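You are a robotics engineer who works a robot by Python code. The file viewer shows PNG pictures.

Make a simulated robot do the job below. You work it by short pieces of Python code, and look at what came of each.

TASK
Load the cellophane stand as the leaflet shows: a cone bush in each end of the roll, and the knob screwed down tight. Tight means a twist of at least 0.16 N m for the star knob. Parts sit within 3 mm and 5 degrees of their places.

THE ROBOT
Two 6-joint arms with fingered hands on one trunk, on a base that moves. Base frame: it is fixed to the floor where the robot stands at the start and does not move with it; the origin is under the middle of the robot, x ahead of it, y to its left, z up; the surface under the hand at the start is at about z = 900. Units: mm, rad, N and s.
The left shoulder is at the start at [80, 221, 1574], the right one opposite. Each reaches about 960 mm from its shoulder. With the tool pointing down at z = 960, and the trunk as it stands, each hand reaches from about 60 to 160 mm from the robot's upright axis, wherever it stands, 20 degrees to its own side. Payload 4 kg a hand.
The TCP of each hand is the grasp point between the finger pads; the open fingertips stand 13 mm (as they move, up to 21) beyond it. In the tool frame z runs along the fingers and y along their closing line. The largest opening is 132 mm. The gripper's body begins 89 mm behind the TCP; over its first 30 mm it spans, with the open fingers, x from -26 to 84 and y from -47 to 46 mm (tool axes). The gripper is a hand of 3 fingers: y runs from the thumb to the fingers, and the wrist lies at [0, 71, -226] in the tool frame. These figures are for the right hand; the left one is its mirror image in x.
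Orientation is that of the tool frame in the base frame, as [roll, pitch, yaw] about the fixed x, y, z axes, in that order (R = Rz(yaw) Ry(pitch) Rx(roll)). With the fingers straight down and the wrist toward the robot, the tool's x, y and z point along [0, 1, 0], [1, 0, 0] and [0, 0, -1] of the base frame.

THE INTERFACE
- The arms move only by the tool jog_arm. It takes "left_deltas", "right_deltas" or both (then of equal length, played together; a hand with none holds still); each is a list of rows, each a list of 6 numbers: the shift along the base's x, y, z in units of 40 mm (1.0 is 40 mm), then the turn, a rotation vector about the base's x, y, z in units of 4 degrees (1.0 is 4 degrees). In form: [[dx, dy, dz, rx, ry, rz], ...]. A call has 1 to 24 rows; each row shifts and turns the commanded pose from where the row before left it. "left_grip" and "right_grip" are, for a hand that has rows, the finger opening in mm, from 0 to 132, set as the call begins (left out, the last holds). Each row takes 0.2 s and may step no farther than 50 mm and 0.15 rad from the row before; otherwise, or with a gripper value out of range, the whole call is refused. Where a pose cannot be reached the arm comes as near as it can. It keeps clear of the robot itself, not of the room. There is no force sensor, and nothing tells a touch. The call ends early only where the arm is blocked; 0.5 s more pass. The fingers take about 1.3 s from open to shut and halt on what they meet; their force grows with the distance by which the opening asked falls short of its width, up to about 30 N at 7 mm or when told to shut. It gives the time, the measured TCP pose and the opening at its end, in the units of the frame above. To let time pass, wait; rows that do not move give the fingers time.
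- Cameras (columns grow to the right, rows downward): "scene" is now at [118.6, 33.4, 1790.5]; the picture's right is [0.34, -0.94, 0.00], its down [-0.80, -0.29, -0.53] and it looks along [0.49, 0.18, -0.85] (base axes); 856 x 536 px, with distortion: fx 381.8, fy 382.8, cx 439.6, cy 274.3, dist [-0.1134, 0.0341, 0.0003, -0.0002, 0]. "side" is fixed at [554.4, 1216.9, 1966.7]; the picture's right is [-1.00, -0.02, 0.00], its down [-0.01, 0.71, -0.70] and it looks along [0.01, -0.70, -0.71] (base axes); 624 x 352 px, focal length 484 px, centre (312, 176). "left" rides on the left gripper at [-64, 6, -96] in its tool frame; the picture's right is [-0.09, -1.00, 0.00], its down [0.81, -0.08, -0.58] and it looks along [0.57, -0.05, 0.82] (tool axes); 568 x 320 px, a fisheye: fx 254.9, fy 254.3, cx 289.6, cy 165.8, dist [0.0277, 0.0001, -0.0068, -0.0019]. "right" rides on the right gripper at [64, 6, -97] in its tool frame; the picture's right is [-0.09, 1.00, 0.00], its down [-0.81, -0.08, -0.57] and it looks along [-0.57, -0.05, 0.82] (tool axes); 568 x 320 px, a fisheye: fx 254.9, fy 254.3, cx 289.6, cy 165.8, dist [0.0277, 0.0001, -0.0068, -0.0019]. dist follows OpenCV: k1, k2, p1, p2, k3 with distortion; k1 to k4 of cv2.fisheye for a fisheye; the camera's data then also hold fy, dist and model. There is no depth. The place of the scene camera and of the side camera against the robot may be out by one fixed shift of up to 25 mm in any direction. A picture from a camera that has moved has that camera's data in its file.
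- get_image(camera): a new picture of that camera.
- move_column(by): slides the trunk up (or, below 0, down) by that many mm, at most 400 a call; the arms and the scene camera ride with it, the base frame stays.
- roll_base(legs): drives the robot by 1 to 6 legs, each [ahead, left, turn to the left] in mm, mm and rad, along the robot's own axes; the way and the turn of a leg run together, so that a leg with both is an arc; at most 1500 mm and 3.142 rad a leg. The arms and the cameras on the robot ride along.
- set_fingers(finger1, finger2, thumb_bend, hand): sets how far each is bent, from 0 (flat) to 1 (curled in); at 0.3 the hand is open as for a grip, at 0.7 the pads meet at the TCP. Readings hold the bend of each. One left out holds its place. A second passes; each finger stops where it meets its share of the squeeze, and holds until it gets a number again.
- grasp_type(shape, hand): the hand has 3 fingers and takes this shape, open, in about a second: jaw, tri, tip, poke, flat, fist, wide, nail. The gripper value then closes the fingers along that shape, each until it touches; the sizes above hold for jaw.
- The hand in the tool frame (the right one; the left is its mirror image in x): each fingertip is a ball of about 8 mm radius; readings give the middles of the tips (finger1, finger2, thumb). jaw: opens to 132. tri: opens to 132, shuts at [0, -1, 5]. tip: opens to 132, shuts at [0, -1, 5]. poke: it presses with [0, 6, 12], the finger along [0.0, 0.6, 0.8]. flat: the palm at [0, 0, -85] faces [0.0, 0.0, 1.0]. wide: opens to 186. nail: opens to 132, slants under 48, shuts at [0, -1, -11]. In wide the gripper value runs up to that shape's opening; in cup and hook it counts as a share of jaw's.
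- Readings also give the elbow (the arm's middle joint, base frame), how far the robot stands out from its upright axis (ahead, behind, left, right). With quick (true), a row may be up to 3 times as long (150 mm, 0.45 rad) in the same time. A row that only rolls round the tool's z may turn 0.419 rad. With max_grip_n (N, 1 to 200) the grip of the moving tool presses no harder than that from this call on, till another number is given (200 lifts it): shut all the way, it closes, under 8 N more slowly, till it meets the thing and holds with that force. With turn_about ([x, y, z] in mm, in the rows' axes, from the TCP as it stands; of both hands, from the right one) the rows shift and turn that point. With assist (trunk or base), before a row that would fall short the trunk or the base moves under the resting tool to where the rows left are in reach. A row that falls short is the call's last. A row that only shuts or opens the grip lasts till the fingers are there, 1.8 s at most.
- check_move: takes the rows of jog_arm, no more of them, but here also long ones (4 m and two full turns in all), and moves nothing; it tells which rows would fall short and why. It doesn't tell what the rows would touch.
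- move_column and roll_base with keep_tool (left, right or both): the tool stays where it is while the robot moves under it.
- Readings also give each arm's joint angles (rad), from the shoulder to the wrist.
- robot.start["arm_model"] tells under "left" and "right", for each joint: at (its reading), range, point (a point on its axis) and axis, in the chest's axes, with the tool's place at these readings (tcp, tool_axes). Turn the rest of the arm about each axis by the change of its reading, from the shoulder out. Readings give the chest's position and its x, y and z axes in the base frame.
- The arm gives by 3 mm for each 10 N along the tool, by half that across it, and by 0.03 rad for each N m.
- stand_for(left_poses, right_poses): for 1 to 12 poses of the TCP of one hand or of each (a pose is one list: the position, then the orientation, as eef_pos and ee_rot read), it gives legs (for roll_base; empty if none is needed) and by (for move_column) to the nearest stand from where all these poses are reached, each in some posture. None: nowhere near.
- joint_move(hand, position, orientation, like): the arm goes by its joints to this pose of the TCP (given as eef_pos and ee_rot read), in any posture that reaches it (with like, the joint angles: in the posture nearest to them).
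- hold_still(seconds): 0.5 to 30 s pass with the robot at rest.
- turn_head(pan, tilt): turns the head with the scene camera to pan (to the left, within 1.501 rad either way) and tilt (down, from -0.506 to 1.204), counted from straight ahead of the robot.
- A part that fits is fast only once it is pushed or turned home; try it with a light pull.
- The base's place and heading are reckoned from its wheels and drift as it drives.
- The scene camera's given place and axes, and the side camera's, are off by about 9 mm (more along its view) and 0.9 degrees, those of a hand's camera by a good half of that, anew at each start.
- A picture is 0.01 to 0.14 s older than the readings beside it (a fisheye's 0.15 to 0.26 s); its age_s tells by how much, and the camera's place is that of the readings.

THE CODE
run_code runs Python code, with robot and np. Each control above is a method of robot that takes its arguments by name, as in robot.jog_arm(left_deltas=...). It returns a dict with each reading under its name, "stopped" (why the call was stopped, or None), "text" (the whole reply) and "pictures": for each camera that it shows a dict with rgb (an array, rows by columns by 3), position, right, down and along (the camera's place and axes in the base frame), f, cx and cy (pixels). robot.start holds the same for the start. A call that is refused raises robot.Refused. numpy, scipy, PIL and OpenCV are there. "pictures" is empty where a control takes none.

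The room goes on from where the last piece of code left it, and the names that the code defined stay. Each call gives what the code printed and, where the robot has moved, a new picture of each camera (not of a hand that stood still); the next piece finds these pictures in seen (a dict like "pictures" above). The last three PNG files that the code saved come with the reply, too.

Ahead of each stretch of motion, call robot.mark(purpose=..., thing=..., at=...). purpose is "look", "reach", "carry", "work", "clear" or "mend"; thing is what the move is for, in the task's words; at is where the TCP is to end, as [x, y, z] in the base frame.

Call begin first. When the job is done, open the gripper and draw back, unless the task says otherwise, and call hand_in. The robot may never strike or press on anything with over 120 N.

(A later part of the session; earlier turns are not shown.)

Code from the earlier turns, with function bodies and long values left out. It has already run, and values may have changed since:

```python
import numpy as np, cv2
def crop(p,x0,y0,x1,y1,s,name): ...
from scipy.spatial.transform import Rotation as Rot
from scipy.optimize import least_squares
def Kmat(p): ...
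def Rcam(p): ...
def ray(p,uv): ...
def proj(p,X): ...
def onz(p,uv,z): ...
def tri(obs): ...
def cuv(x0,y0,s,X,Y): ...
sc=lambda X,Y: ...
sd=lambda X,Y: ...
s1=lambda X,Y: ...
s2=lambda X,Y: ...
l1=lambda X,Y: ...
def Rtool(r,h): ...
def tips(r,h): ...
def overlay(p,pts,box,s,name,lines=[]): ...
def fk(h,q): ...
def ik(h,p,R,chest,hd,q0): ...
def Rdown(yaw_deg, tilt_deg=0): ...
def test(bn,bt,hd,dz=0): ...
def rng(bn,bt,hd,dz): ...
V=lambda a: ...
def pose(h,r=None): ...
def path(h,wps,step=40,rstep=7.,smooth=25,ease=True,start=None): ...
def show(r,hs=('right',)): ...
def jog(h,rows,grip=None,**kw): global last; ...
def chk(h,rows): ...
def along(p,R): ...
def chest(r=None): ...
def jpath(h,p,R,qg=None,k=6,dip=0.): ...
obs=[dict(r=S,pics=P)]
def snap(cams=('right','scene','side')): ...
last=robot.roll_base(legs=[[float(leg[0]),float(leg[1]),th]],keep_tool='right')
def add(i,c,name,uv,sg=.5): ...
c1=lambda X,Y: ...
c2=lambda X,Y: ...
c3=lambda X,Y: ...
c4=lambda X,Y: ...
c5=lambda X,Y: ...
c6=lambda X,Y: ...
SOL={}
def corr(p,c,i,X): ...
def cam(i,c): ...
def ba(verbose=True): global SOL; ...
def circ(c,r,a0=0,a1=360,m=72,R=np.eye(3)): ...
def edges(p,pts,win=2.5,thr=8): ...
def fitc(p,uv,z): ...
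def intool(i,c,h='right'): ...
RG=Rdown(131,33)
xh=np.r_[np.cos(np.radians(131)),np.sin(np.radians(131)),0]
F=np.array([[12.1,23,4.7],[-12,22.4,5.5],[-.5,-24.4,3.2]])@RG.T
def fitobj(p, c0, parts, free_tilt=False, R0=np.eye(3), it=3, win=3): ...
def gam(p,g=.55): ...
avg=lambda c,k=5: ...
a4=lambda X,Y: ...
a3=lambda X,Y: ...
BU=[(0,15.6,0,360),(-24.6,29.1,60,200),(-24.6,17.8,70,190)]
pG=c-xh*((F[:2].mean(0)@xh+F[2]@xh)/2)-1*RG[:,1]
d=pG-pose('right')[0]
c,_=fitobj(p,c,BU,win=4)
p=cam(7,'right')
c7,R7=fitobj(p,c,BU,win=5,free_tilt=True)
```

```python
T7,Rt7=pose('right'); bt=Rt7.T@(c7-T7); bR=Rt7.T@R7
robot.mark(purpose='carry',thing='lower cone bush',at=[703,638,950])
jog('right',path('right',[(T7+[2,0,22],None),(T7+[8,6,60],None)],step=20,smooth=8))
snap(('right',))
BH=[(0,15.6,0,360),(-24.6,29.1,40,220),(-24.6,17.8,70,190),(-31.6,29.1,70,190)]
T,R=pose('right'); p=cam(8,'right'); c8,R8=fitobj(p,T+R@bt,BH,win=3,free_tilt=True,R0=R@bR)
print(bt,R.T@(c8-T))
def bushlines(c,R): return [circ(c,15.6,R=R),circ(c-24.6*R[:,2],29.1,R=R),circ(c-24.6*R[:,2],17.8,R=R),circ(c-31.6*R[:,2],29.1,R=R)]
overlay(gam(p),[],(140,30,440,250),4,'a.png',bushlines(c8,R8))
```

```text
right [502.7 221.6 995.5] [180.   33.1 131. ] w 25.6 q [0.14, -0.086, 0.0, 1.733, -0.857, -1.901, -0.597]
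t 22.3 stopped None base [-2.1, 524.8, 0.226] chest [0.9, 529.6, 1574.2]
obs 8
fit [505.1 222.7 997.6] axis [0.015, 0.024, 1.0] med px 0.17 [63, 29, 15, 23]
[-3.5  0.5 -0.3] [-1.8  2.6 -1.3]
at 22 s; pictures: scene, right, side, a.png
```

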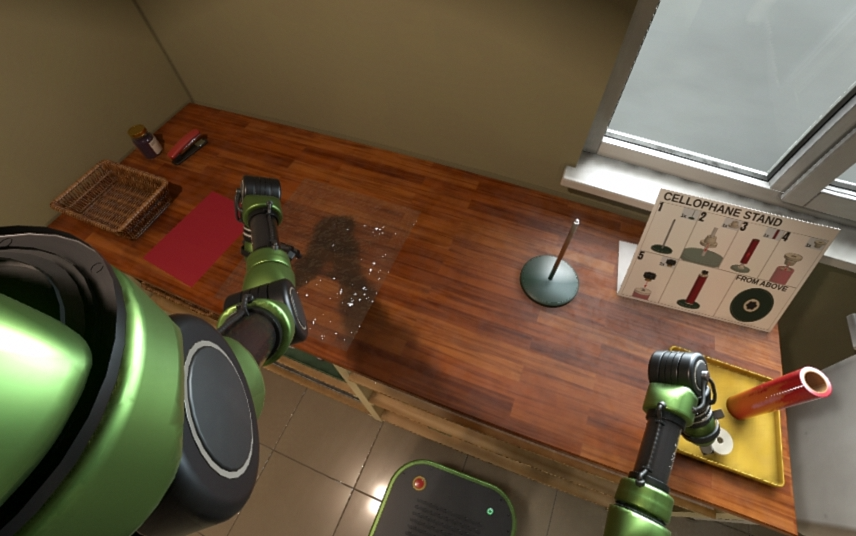

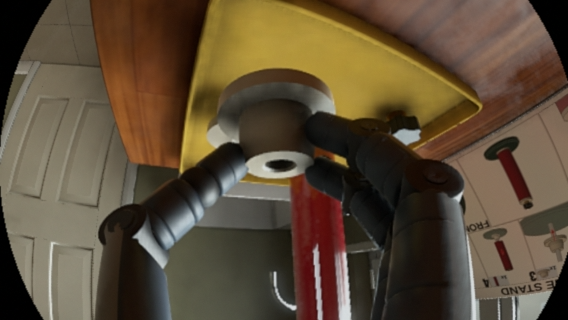

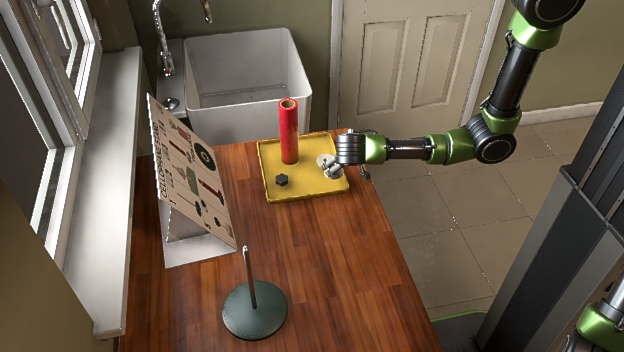

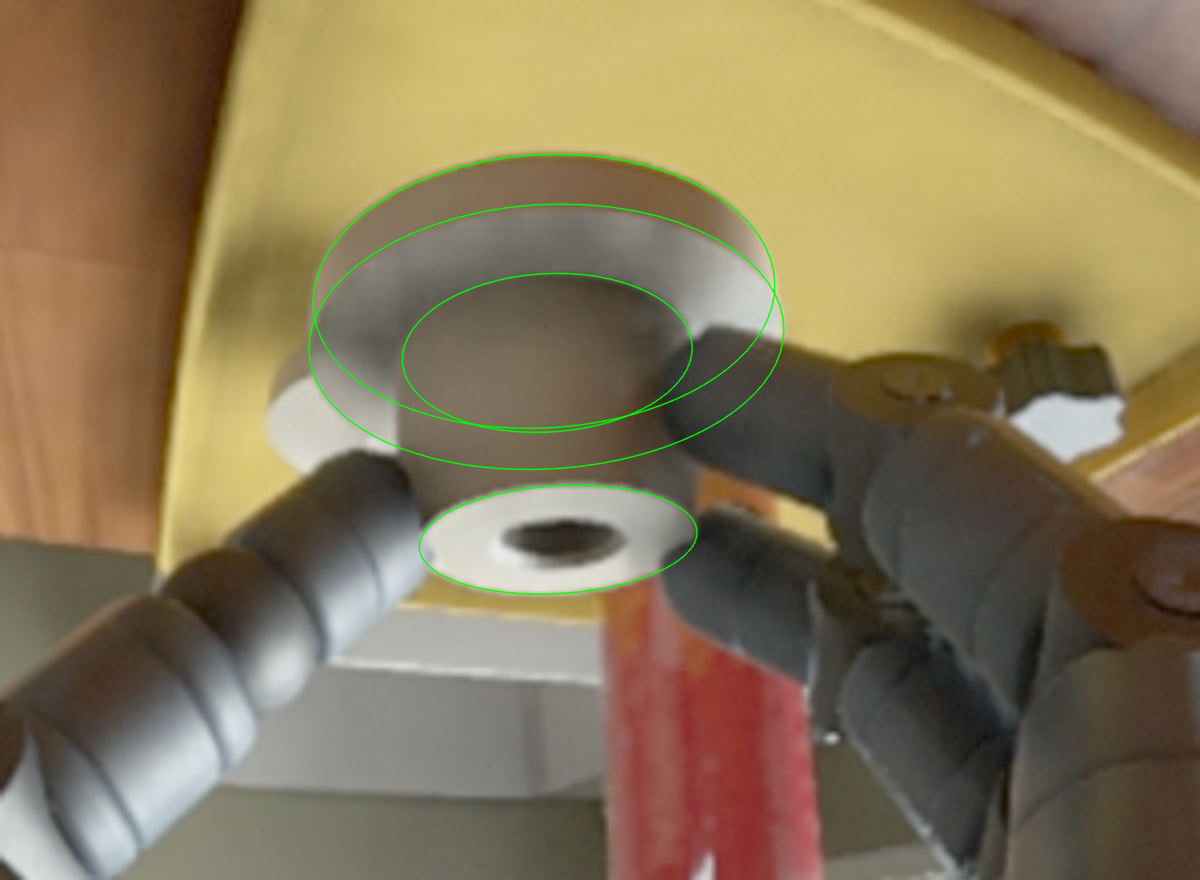

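```python
for i,o in enumerate(obs):
    p=o['pics']['right']; T,R=pose('right',o['r']); Rc=Rcam(p)@R
    if i==0: Rc0=Rc
    print(i,R.T@(p['position']-T),np.round(Rot.from_matrix(Rc@Rc0.T).as_rotvec()*1000,1),p['position'],T)
top=SOL['top']+[.7,1.5,0]
RB=Rdown(205,33)
T,R=pose('right')
w=[(np.array([545,330,1110.]),Rdown(165,33)),(top+[-45,-75,75],Rdown(198,33))]
rows=path('right',w,step=42,rstep=7,smooth=50); chk('right',rows)
```

```text
0 [ 61.9   4.9 -96. ] [-0.  0.  0.] [ 530.3  143.7 1082.6] [525.1  81.5 986.8]
1 [ 62.8   5.6 -97.5] [ 0.9 -0.8  0.1] [ 390.   251.9 1056.1] [ 495.5  218.3 1021. ]
2 [ 63.6   5.  -97.9] [4.1 0.2 0.5] [ 386.3  240.8 1056.8] [ 492.2  205.9 1021.8]
3 [ 62.9   4.4 -97. ] [1.8 2.7 1.6] [ 426.7  298.4 1013.4] [492.7 215.8 966.5]
4 [ 63.6   5.6 -95.9] [ 0.7 -0.8 -3.2] [428.3 296.9 982.1] [493.  212.8 937.1]
5 [ 63.2   5.2 -96.3] [ 2.   0.4 -0.2] [430.1 299.9 980.5] [495.  215.8 935.7]
6 [ 63.3   4.8 -97.3] [2.6 0.8 2.5] [427.8 299.6 982.5] [493.7 216.2 935.6]
7 [ 63.3   4.8 -97.4] [2.8 0.6 2.4] [427.9 299.6 982.6] [493.8 216.2 935.6]
8 [ 64.5   6.2 -97.8] [2.5 2.2 0.4] [ 436.8  306.6 1042.3] [502.7 221.6 995.5]
13 rows: every row is in reach
right fingertips at the last pose, as now bent (base frame): [[647.0, 583.0, 1229.0], [666.0, 589.0, 1242.0], [669.0, 546.0, 1236.0]]
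at 22 s; pictures: scene, side
```

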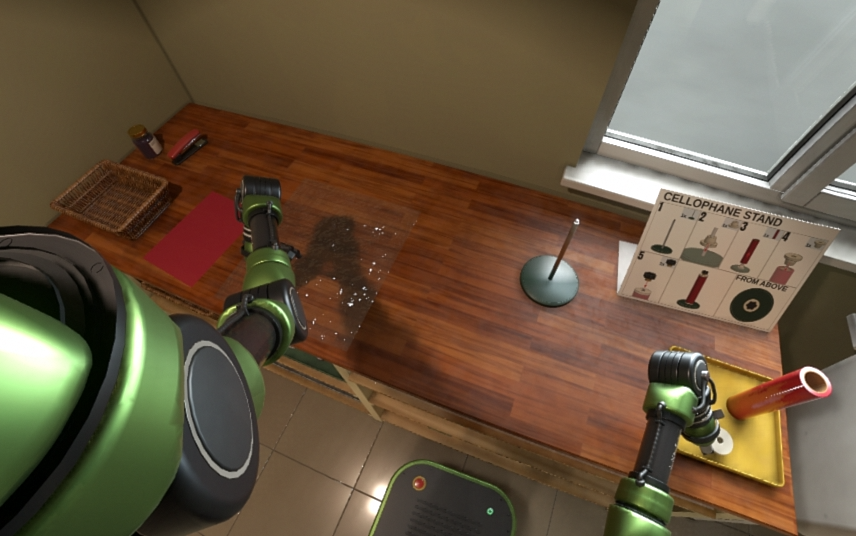

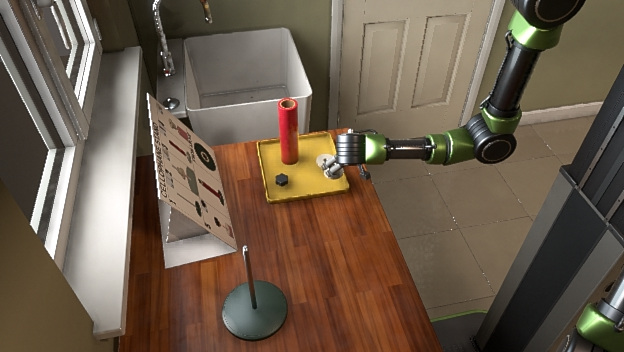

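```python
CT={}
def camtool(h):
    L=[(pose(h,o['r']),o['pics'][h]) for o in obs if h in o['pics']]
    return np.mean([R.T@(p['position']-T) for (T,R),p in L],0), Rot.from_matrix([Rcam(p)@R for (T,R),p in L]).mean().as_matrix()
CT['right']=camtool('right'); CT['left']=camtool('left'); print(CT['right'][0],CT['left'][0])
def fuse(o):
    if o.get('fused'): return
    o['r']=dict(o['r']); o['pics']=dict(o['pics'])
    for h in('right','left'):
        if h not in o['pics']: continue
        ct,Rc=CT[h]; p=dict(o['pics'][h]); T,R=pose(h,o['r'])
        R2=Rot.from_matrix([R,Rcam(p).T@Rc]).mean().as_matrix(); T2=(T+p['position']-R2@ct)/2
        o['r'][h+'_eef_pos']=T2; o['r'][h+'_ee_rot']=Rot.from_matrix(R2).as_euler('xyz')
        p['position']=T2+R2@ct; p['right'],p['down'],p['along']=Rc@R2.T; o['pics'][h]=p
    o['fused']=True
for o in obs: fuse(o)
def snap(cams=('right','scene','side'),k=4):
    global last
    pics={}
    for c in cams:
        L=[robot.get_image(camera=c)['pictures'][c] for _ in range(k)]; pics[c]=dict(L[-1]); pics[c]['rgb']=np.mean([np.asarray(x['rgb'],float) for x in L],0)
    obs.append(dict(r=last,pics=pics)); fuse(obs[-1]); last=obs[-1]['r']; print('obs',len(obs)-1); return len(obs)-1
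last=obs[8]['r']
T,R=pose('right'); c8,R8=fitobj(cam(8,'right'),c8,BH,win=3,free_tilt=True,R0=R8); bt=R.T@(c8-T); bR=R.T@R8
jog('right',rows)
i=snap()
p=cam(i,'right'); T,R=pose('right')
c9,R9=fitobj(p,T+R@bt,BH,win=3,free_tilt=True,R0=R@bR); print(bt,R.T@(c9-T))
u=proj(p,top); print(u)
overlay(gam(p,.7),[top,SOL['foot']],(200,0,520,220),4,'a.png',bushlines(c9,R9))
```

```text
[ 63.2   5.2 -97. ] [-64.5   6.  -96.8]
fit [505.3 221.9 997.6] axis [0.015, 0.024, 1.0] med px 0.18 [63, 29, 15, 24]
right [ 659.7  566.6 1238.7] [ 180.    32.9 -162.1] w 26.0 q [-0.365, 0.407, 0.0, 1.84, -0.85, -1.801, -1.475]
t 25.6 stopped None base [-2.1, 524.8, 0.226] chest [1.1, 528.7, 1572.8]
obs 9
fit [ 660.6  569.  1240.7] axis [-0.027, 0.028, 0.999] med px 0.21 [55, 16, 22, 24]
[-3.   1.8 -0.5] [-2.6  1.3 -0.9]
[349.9 104.3]
at 26 s; pictures: scene, right, side, a.png
```

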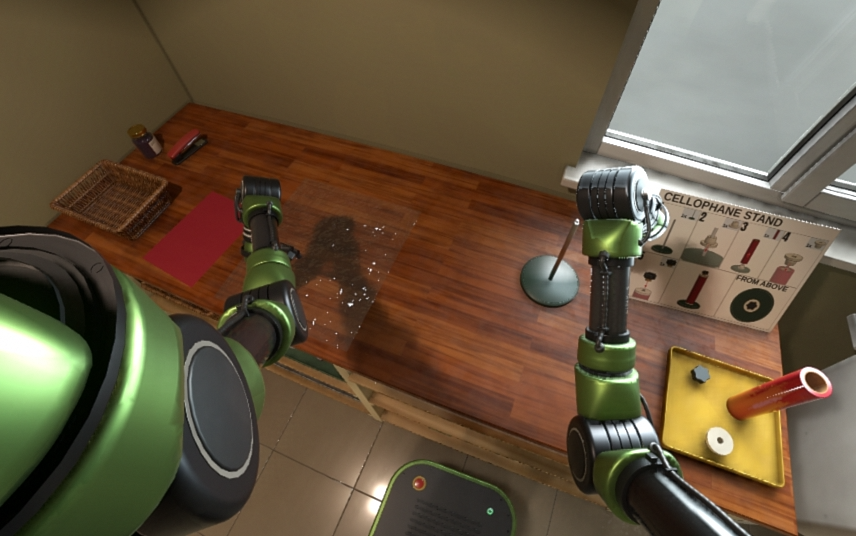

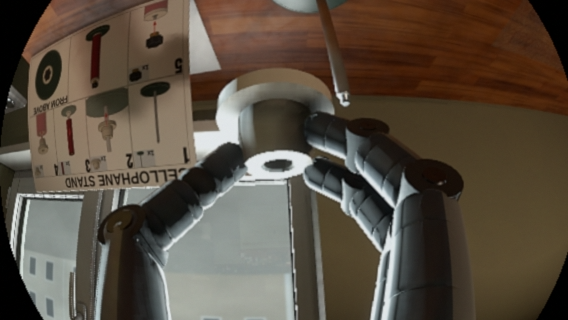

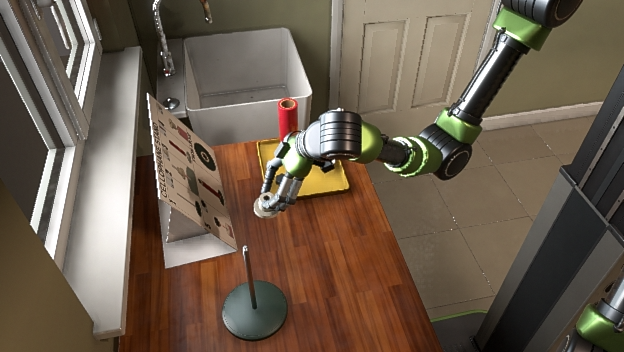

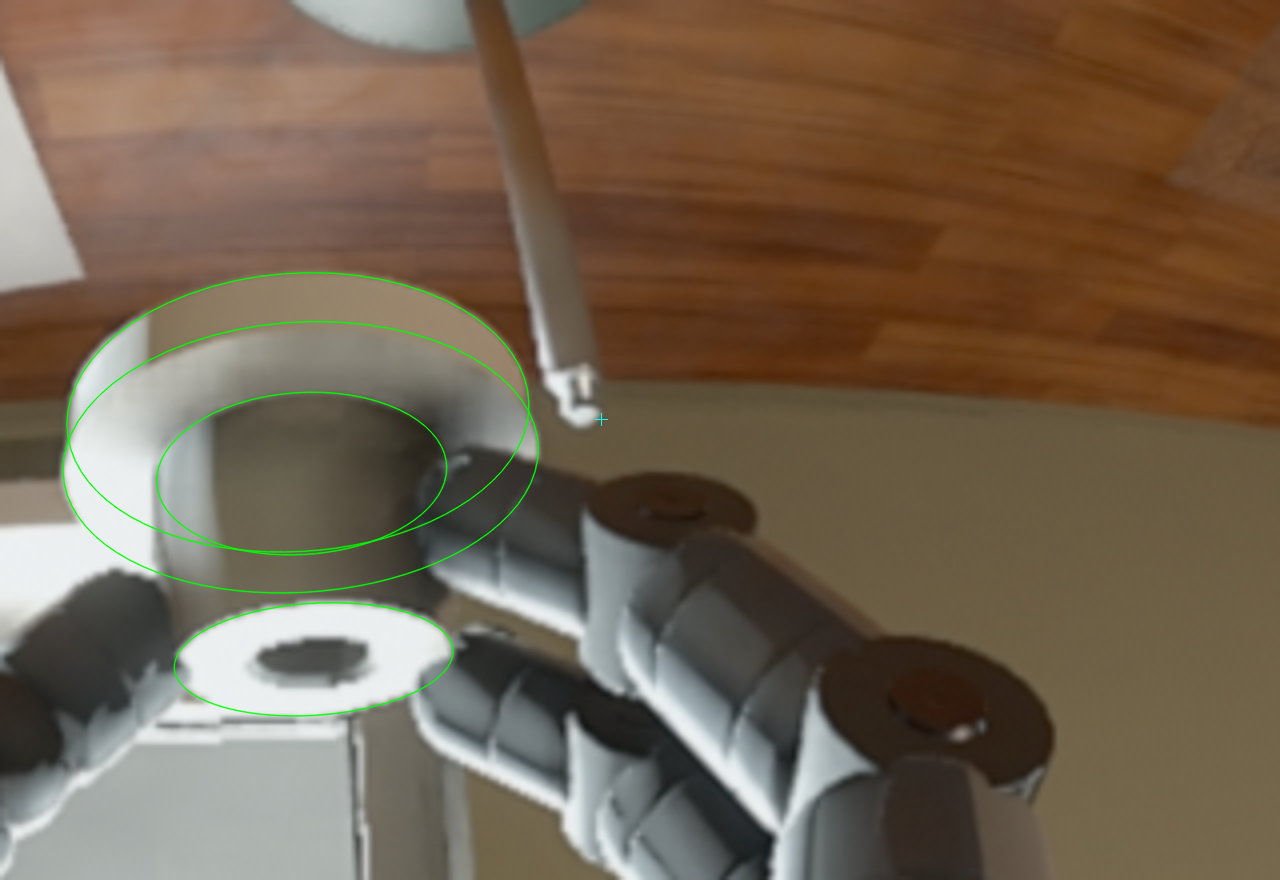

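```python
add(9,'right','top',cuv(200,0,4,581,415),1.)
for i,cc in ((3,[496.1,214.5,937.6]),(6,[495.8,215.1,937.8])):
    cc,_=fitobj(cam(i,'right'),cc,BU[:1]); add(i,'right','b1',proj(cam(i,'right'),cc),1.5)
ba(False)
print(proj(cam(9,'right'),SOL['top'])-cuv(200,0,4,581,415))
i=9;T,R=pose('right'); c9,R9=fitobj(cam(9,'right'),c9,BH,win=3,free_tilt=True,R0=R9); bt=R.T@(c9-T); bR=R.T@R9
def level(R,ax):
    v=np.cross(ax,[0,0,1.]); return Rot.from_rotvec(v).as_matrix()@R
top=onz(cam(9,'right'),cuv(200,0,4,581,415),SOL['top'][2]); print(top)
top=(top+SOL['top'])/2
RB=Rot.from_euler('z',4,degrees=True).as_matrix()@level(R,R9[:,2])
tgt=top+[0,0,31.6+38]-RB@bt; print(tgt)
jog('right',path('right',[(tgt,RB)],step=30))
i=snap()
p=cam(i,'right'); T,R=pose('right')
c10,R10=fitobj(p,T+R@bt,BH,win=3,free_tilt=True,R0=R@bR); print(bt,R.T@(c10-T))
overlay(gam(p,.7),[top,SOL['foot']],(200,0,370,190),5,'a.png',bushlines(c10,R10))
overlay(cam(i,'side'),[top,SOL['foot']],(215,190,285,270),11,'b.png',bushlines(c10,R10))
```

```text
fit [496.2 215.5 937.9] axis [0.0, 0.0, 1.0] med px 0.11 [71]
fit [496.  215.2 937.7] axis [0.0, 0.0, 1.0] med px 0.2 [72]
cam_right [ 7.2 -1.   3.4 -1.3 -1.5  3.3] +- [0.7 0.6 0.6 4.5 4.4 3.3]
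cam_left [-0.4  0.4 -1.   0.2  0.9  0.5] +- [2.8 2.2 3.  5.8 5.6 5.6]
cam_scene [-11.8  -7.   -0.8   2.9   4.7   8.4] +- [3.6 5.2 1.9 5.3 3.7 2. ]
cam_side [-12.4   8.5 -25.8  -2.7 -11.9 -10.7] +- [7.1 6.3 6.5 4.4 5.  5.2]
odo [-4.9  5.7 -8.9] +- [1.1 2.1 3.5]
b1 [497.2 213.1 937.2] +- [0.8 0.7 0.7]
b2 [526.8 135.2 937.3] +- [0.9 0.8 0.7]
foot [708.4 637.5 916. ] +- [1.9 1.1 2.8]
kn [661.3 209.2 932. ] +- [1.4 1.  1.4]
rt [ 640.9   96.3 1125.9] +- [1.8 1.3 1.9]
tc [696.1 290.5 919.5] +- [2.5 1.4 2.1]
tc2 [514.4 -16.7 920.7] +- [1.7 2.5 2.9]
top [ 708.4  637.3 1162.3] +- [1.9 1.1 1.7]
[ 1.  -0.2]
fit [ 661.5  569.2 1240.6] axis [-0.025, 0.025, 0.999] med px 0.21 [55, 16, 22, 24]
[ 708.9  636.6 1162.3]
[ 706.6  634.9 1229.7]
right [ 707.7  636.5 1231.9] [ 177.8   32.2 -159.3] w 23.7 q [-0.396, 0.572, 0.0, 1.552, -0.789, -1.71, -1.396]
t 27.5 stopped None base [-2.1, 524.8, 0.226] chest [1.6, 529.2, 1572.8]
obs 10
fit [ 709.1  640.  1232.9] axis [0.014, 0.141, 0.99] med px 0.22 [29, 8, 18, 18]
[-3.4  1.2 -0.4] [-2.7  2.7  0.7]
at 28 s; pictures: scene, right, side, a.png, b.png
```

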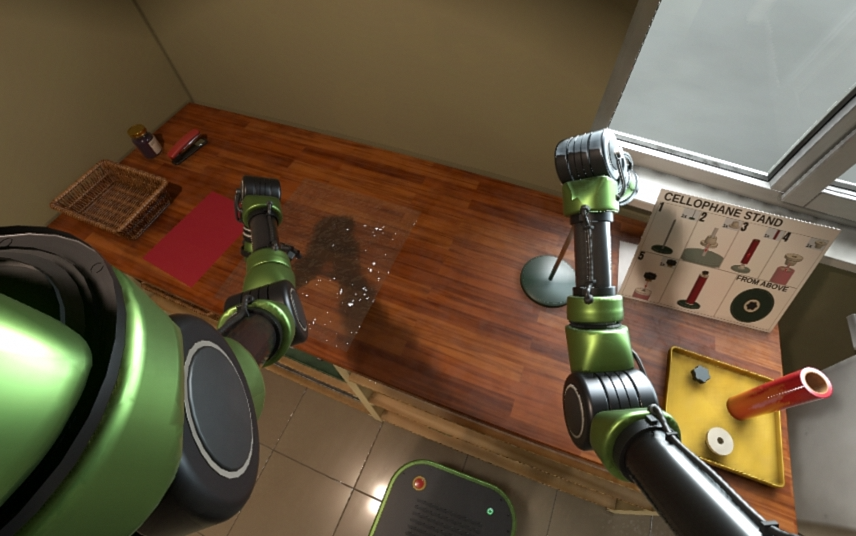

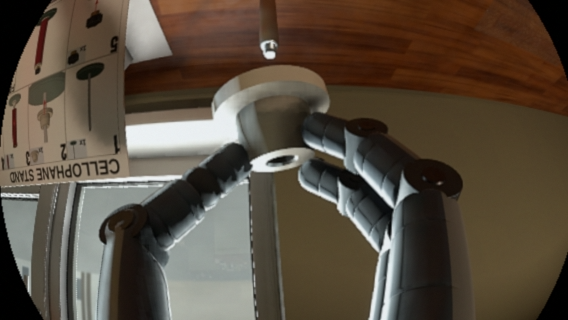

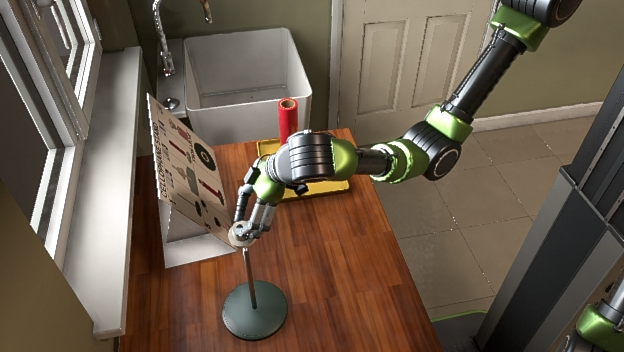

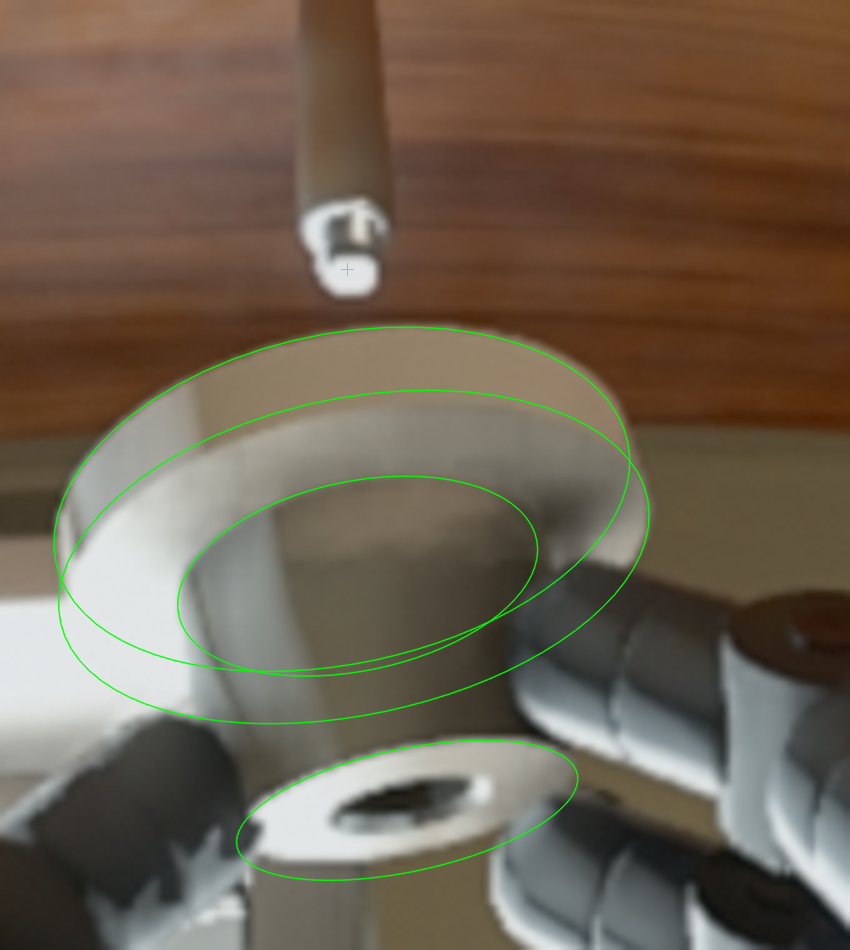

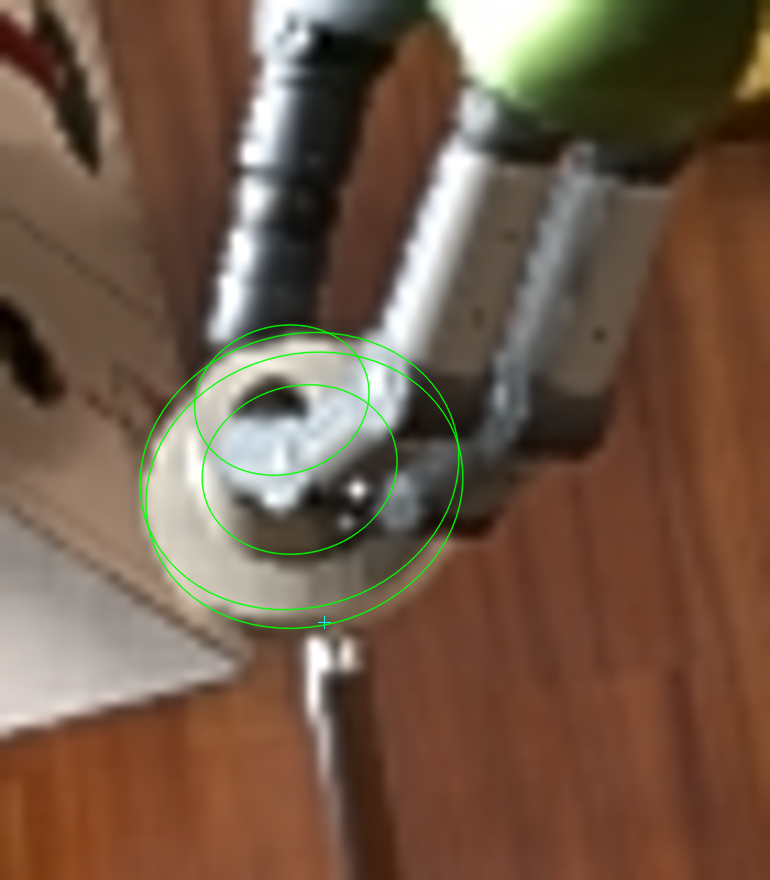

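```python
i=snap(('right','side'),k=2); p=cam(i,'right')
print(np.abs(p['rgb']-obs[10]['pics']['right']['rgb'])[60:180,210:340].mean())
a5=lambda X,Y:cuv(200,0,5,X,Y)
man={0:[(245,850),(290,860),(350,858),(420,848),(480,828),(555,795),(578,765),(540,742),(470,740),(400,752),(330,775),(270,812)],
     3:[(58,520),(100,445),(180,380),(290,337),(410,325),(520,345),(600,395),(627,440)],
     1:[(85,545),(140,487),(220,443),(320,413),(430,402),(530,418),(600,458),(645,530),(625,565)]}
def fitpts(p,c0,R0,parts,man,tilt=True):
    o=p['position']; D={k:ray(p,v).reshape(-1,3) for k,v in man.items()}
    def f(x):
        Rx=Rot.from_rotvec(R0@np.r_[x[3:5]/100,0]).as_matrix()@R0 if tilt else R0; out=[]
        for k,d in D.items():
            dz,r=parts[k][:2]; C=circ(x[:3]+dz*Rx[:,2],r,0,360,721,Rx)-o; C/=np.linalg.norm(C,axis=1)[:,None]
            j=np.clip((d@C.T).argmax(1),1,719); nn=np.cross(C[j+1]-C[j-1],C[j]); nn/=np.linalg.norm(nn,axis=1)[:,None]; out.append((nn*d).sum(1)*p['f'])
        return np.concatenate(out)
    s=least_squares(f,np.r_[c0,0,0] if tilt else np.array(c0,float),loss='soft_l1',f_scale=.5,diff_step=None)
    R=Rot.from_rotvec(R0@np.r_[s.x[3:5]/100,0]).as_matrix()@R0 if tilt else R0
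    print('fitpts',s.x[:3],np.round(R[:,2],3).tolist(),'rms',round(float(np.sqrt(np.mean(s.fun**2))),2)); return s.x[:3],R
c10,R10=fitpts(p,c10,R10,BH,{k:[a5(*x) for x in v] for k,v in man.items()})
c10,R10=fitobj(p,c10,BH,win=1.8,free_tilt=True,R0=R10)
print('bottom',c10-31.6*R10[:,2],'tips in bush',(tips(last,'right')-c10)@R10)
print(tri([(cam(9,'right'),cuv(200,0,4,581,415)),(p,a5(349,274))]), onz(p,a5(349,274),1162.3))
overlay(gam(p,.7),[top,SOL['foot']],(200,0,370,190),5,'a.png',bushlines(c10,R10))
```

```text
obs 11
4.707179487179487
fitpts [ 711.5  640.9 1230.8] [0.082, 0.167, 0.983] rms 1.16
fit [ 710.7  640.8 1231.1] axis [0.073, 0.157, 0.985] med px 0.19 [57, 11, 20, 24]
bottom [ 708.4  635.8 1199.9] tips in bush [[  6.9  20.   -8.5]
 [ 14.4   2.9   7.3]
 [-17.6 -13.5  -6.4]]
(array([ 710.5,  637.6, 1161. ]), [0.015805658452368476, 0.015805658452399445]) [ 709.4  637.3 1162.3]
at 28 s; pictures: a.png
```

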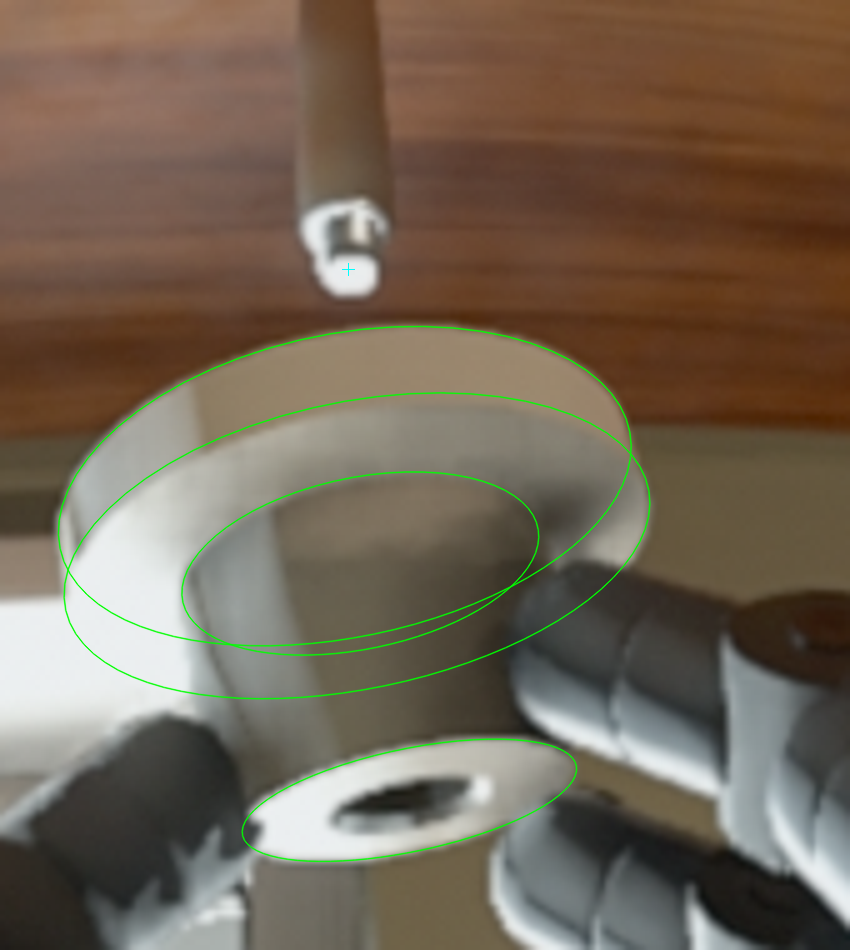

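```python
top=np.array([709.6,637.4,1162.0])
T,R=pose('right'); bt=R.T@(c10-T); bR=R.T@R10; bb=bt-31.6*bR[:,2]
RB=level(R,R10[:,2]); tgt=top+[0,0,5]-RB@bb
jog('right',path('right',[(tgt,RB)],step=13,rstep=4,ease=False))
i=snap(('right','side'),k=2); p=cam(i,'right'); T,R=pose('right')
c11,R11=fitobj(p,T+R@bt,BH,win=3,free_tilt=True,R0=R@bR)
print('bottom',c11-31.6*R11[:,2],'tips in bush',(tips(last,'right')-c11)@R11, last['right_bend'])
rodl=lambda top:[np.array([top+s*6*np.array([-.35,.94,0])-[0,0,z] for z in np.linspace(10,240,20)]) for s in(-1,1)]
overlay(gam(p,.7),[top],(200,0,370,190),5,'a.png',bushlines(c11,R11)+rodl(top))
```

```text
right [ 705.6  630.2 1198.5] [ 169.1   38.7 -164. ] w 23.8 q [-0.356, 0.445, 0.0, 1.627, -0.677, -1.566, -1.26]
t 28.6 stopped None base [-2.1, 524.8, 0.226] chest [1.3, 528.7, 1572.8]
obs 12
fit [ 709.2  634.3 1197.4] axis [0.019, -0.012, 1.0] med px 0.26 [63, 14, 20, 24]
bottom [ 708.6  634.7 1165.8] tips in bush [[  6.7  20.4  -8.5]
 [ 14.5   3.6   7.5]
 [-17.7 -13.1  -5.6]] [0.63, 0.65, 0.63]
at 29 s; pictures: scene, right, side, a.png
```

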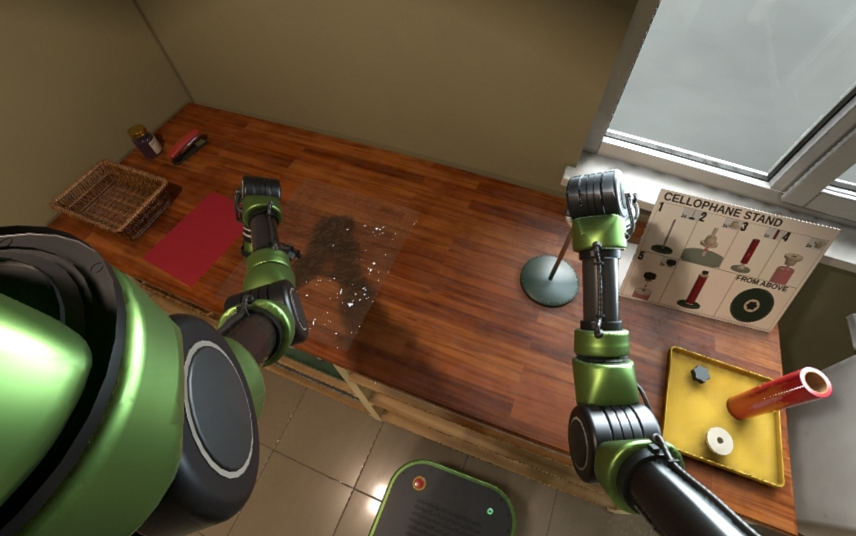

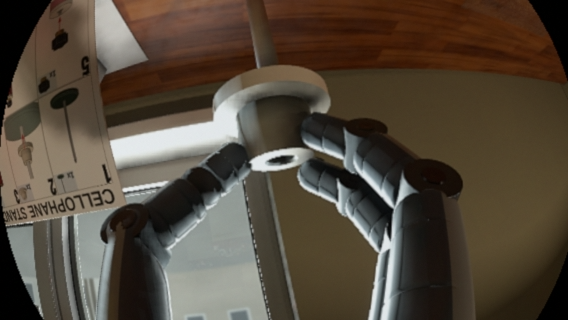

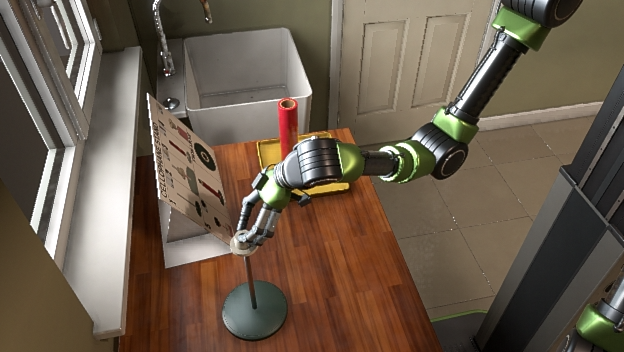

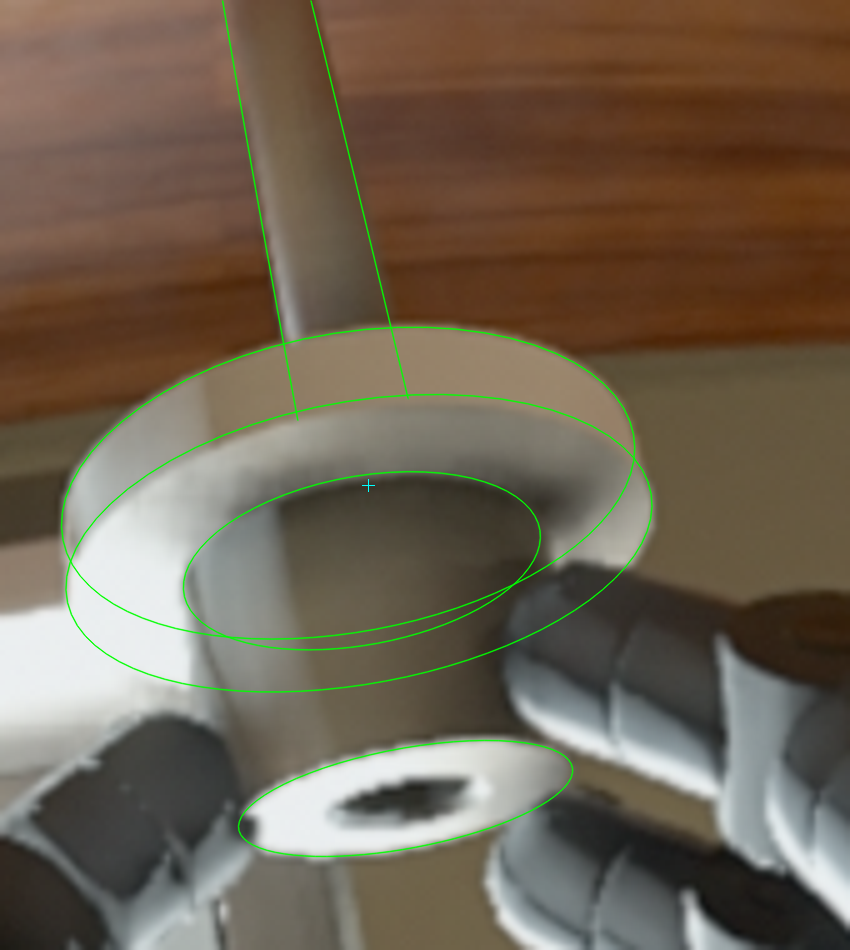

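```python
bt=R.T@(c11-T); bR=R.T@R11; bb=bt-31.6*bR[:,2]
jog('right',[[.8/40,2.7/40,-1/40,0,0,0],[0,0,-6/40,0,0,0]])
i=snap(('right','side'),k=2); p=cam(i,'right'); T,R=pose('right')
c11,R11=fitobj(p,T+R@bt,BH,win=3,free_tilt=True,R0=R@bR)
print('bottom',c11-31.6*R11[:,2],'tips in bush',(tips(last,'right')-c11)@R11, last['right_bend'])
overlay(gam(p,.7),[top],(200,0,370,190),5,'a.png',bushlines(c11,R11)+rodl(top))
```

```text
right [ 706.8  632.1 1190.4] [ 169.1   38.7 -164. ] w 23.8 q [-0.358, 0.44, 0.0, 1.609, -0.679, -1.55, -1.244]
t 29.5 stopped None base [-2.1, 524.8, 0.226] chest [1.4, 529.0, 1572.8]
obs 13
fit [ 709.7  636.3 1189.7] axis [0.019, -0.013, 1.0] med px 0.21 [63, 14, 21, 24]
bottom [ 709.1  636.7 1158.2] tips in bush [[  6.7  20.3  -8.5]
 [ 14.4   3.6   7.5]
 [-17.7 -13.1  -5.5]] [0.63, 0.65, 0.63]
at 29 s; pictures: scene, right, side, a.png
```

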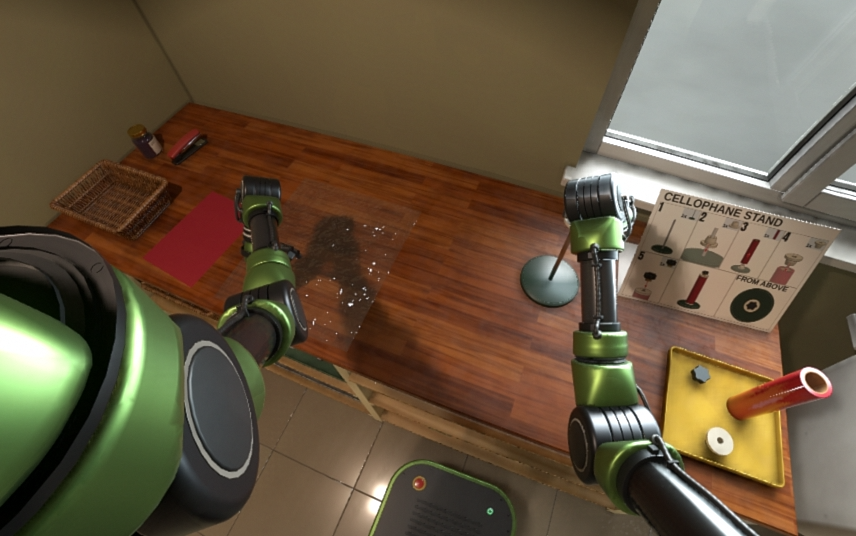

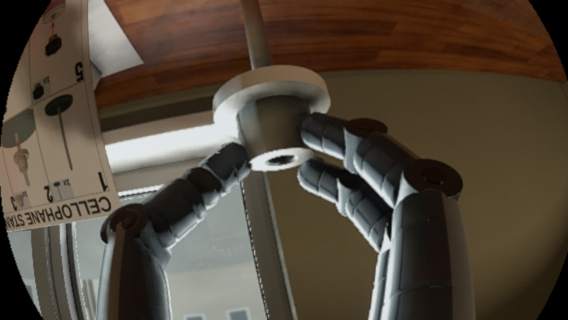

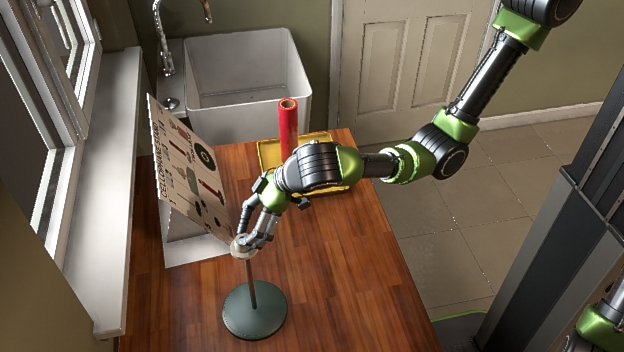

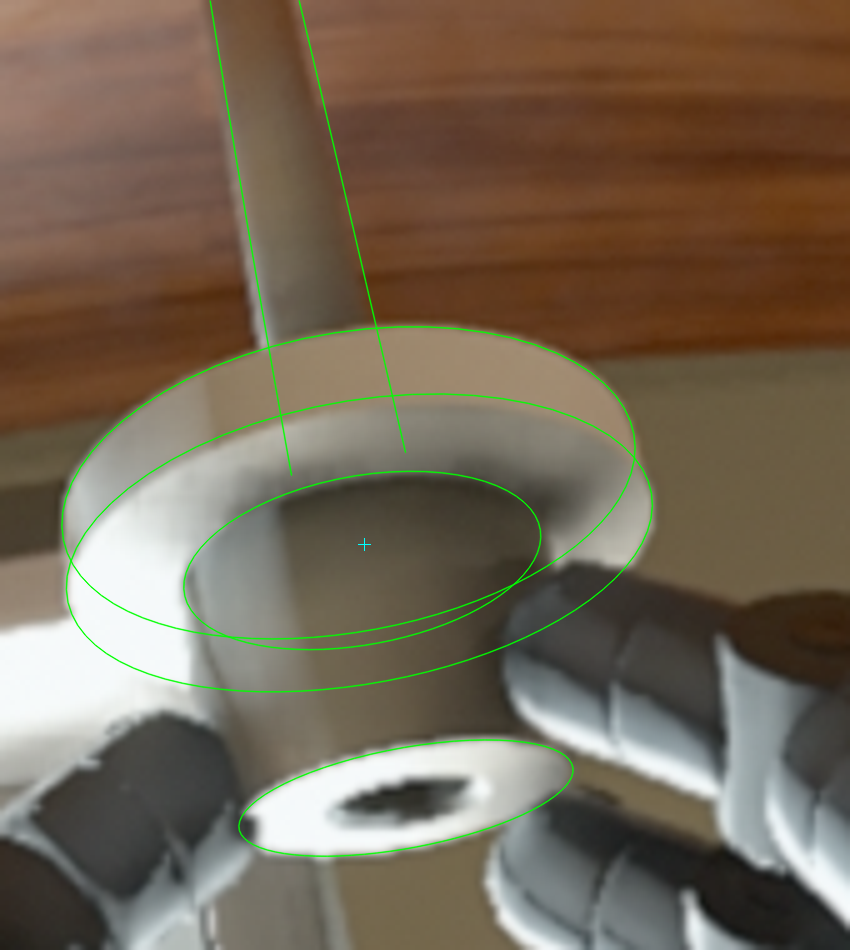

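```python
jog('right',[[.4/40,0,-6/40,0,0,0],[0,0,-8/40,0,0,0],[0,0,-10/40,0,0,0],[0,0,-10/40,0,0,0]])
i=snap(('right','side'),k=2); p=cam(i,'right'); T,R=pose('right')
c11,R11=fitobj(p,T+R@bt,BH,win=3,free_tilt=True,R0=R@bR)
print('bottom',c11-31.6*R11[:,2],'tips in bush',(tips(last,'right')-c11)@R11, last['right_bend'])
overlay(gam(p,.7),[top],(200,0,370,200),5,'a.png',bushlines(c11,R11)+rodl(top))
```

```text
right [ 705.6  632.  1157.7] [ 169.2   38.6 -164. ] w 23.7 q [-0.36, 0.415, 0.0, 1.548, -0.682, -1.485, -1.19]
t 30.7 stopped None base [-2.2, 524.8, 0.226] chest [-1.4, 529.8, 1573.8]
obs 14
fit [ 708.4  636.8 1156.6] axis [0.042, 0.012, 0.999] med px 0.2 [61, 15, 24, 23]
bottom [ 707.1  636.4 1125.1] tips in bush [[  7.2  19.8  -8.5]
 [ 14.5   3.2   8. ]
 [-17.3 -13.6  -5.8]] [0.63, 0.65, 0.63]
at 31 s; pictures: scene, right, side, a.png
```

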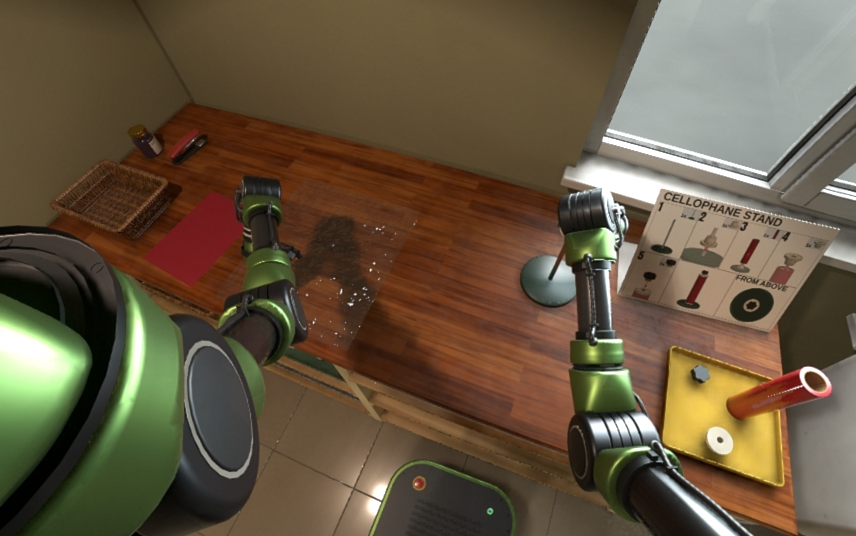

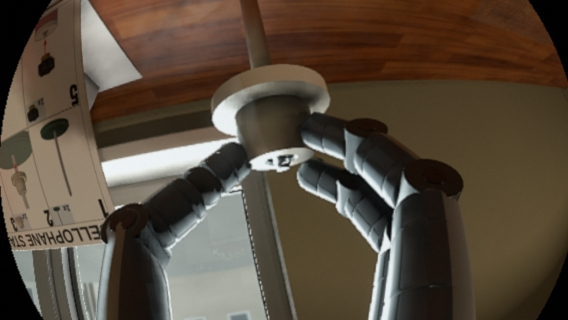

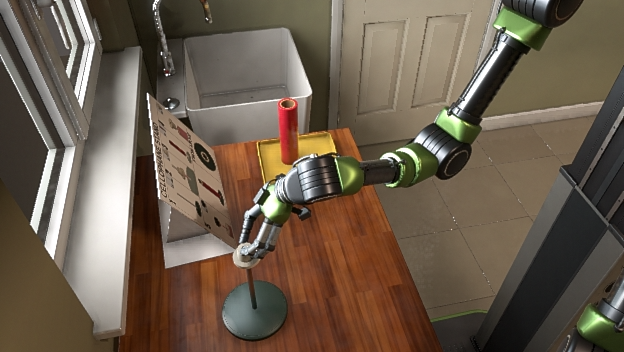

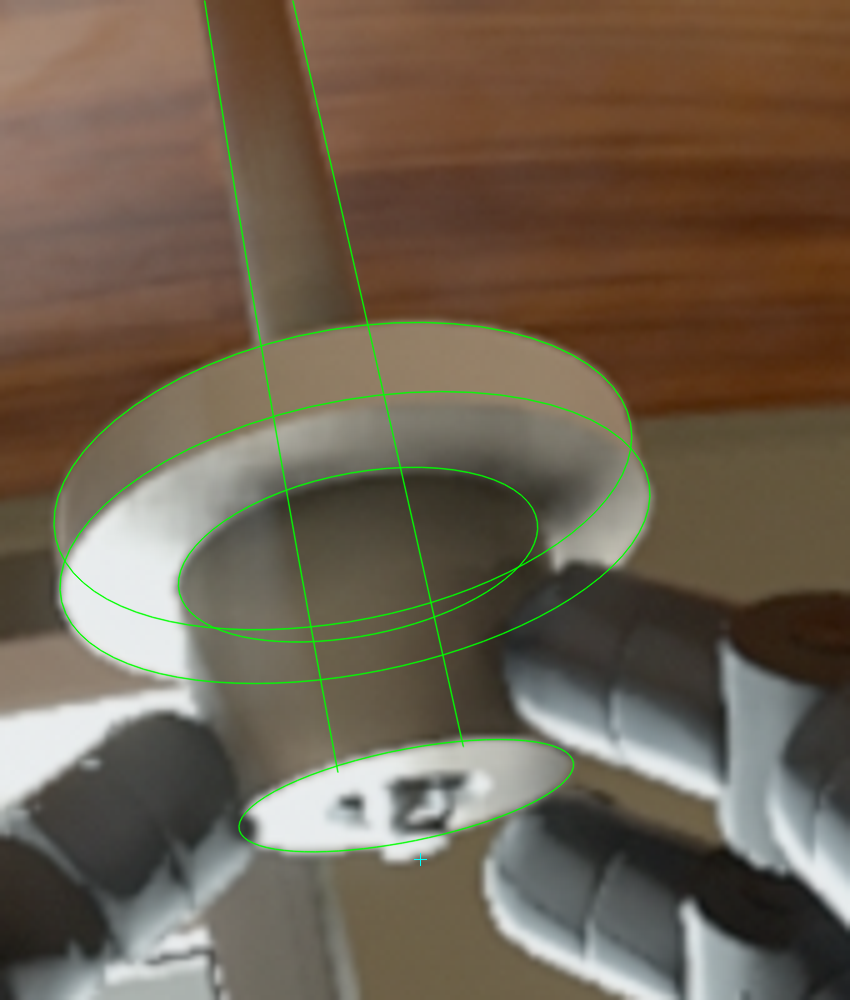

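```python
last=robot.set_fingers(finger2=0.57,hand='right'); show(last); print(last['right_bend'],last['right_fingertips'])
i=snap(('right',),k=2); p=cam(i,'right'); T,R=pose('right')
c11,R11=fitobj(p,c11,BH,win=4,free_tilt=True,R0=R11)
print('bottom',c11-31.6*R11[:,2],'tips in bush',(tips(last,'right')-c11)@R11)
overlay(gam(p,.7),[top],(200,0,370,200),5,'a.png',bushlines(c11,R11)+rodl(top))
rows=path('right',[(T+[0,0,-197],None)],step=25); chk('right',rows)
```

```text
right [ 705.2  630.9 1157.1] [ 169.    38.6 -164.2] w 26.3 q [-0.358, 0.415, 0.0, 1.546, -0.684, -1.485, -1.192]
t 31.6 stopped None base [-2.1, 524.8, 0.226] chest [-1.4, 529.4, 1573.8]
[0.62, 0.58, 0.64] [[12.8, 20.8, 5.5], [-12.2, 29.0, 3.3], [0.3, -19.3, 3.7]]
obs 15
fit [ 707.7  637.  1156.2] axis [0.003, -0.004, 1.0] med px 0.19 [59, 17, 24, 23]
bottom [ 707.6  637.2 1124.6] tips in bush [[  6.6  20.5  -9. ]
 [ 22.7  10.7   9.5]
 [-18.4 -13.1  -5.5]]
9 rows: every row is in reach
right fingertips at the last pose, as now bent (base frame): [[694.0, 651.0, 951.0], [708.0, 663.0, 968.0], [717.0, 617.0, 954.0]]
at 32 s; pictures: scene, side, a.png
```

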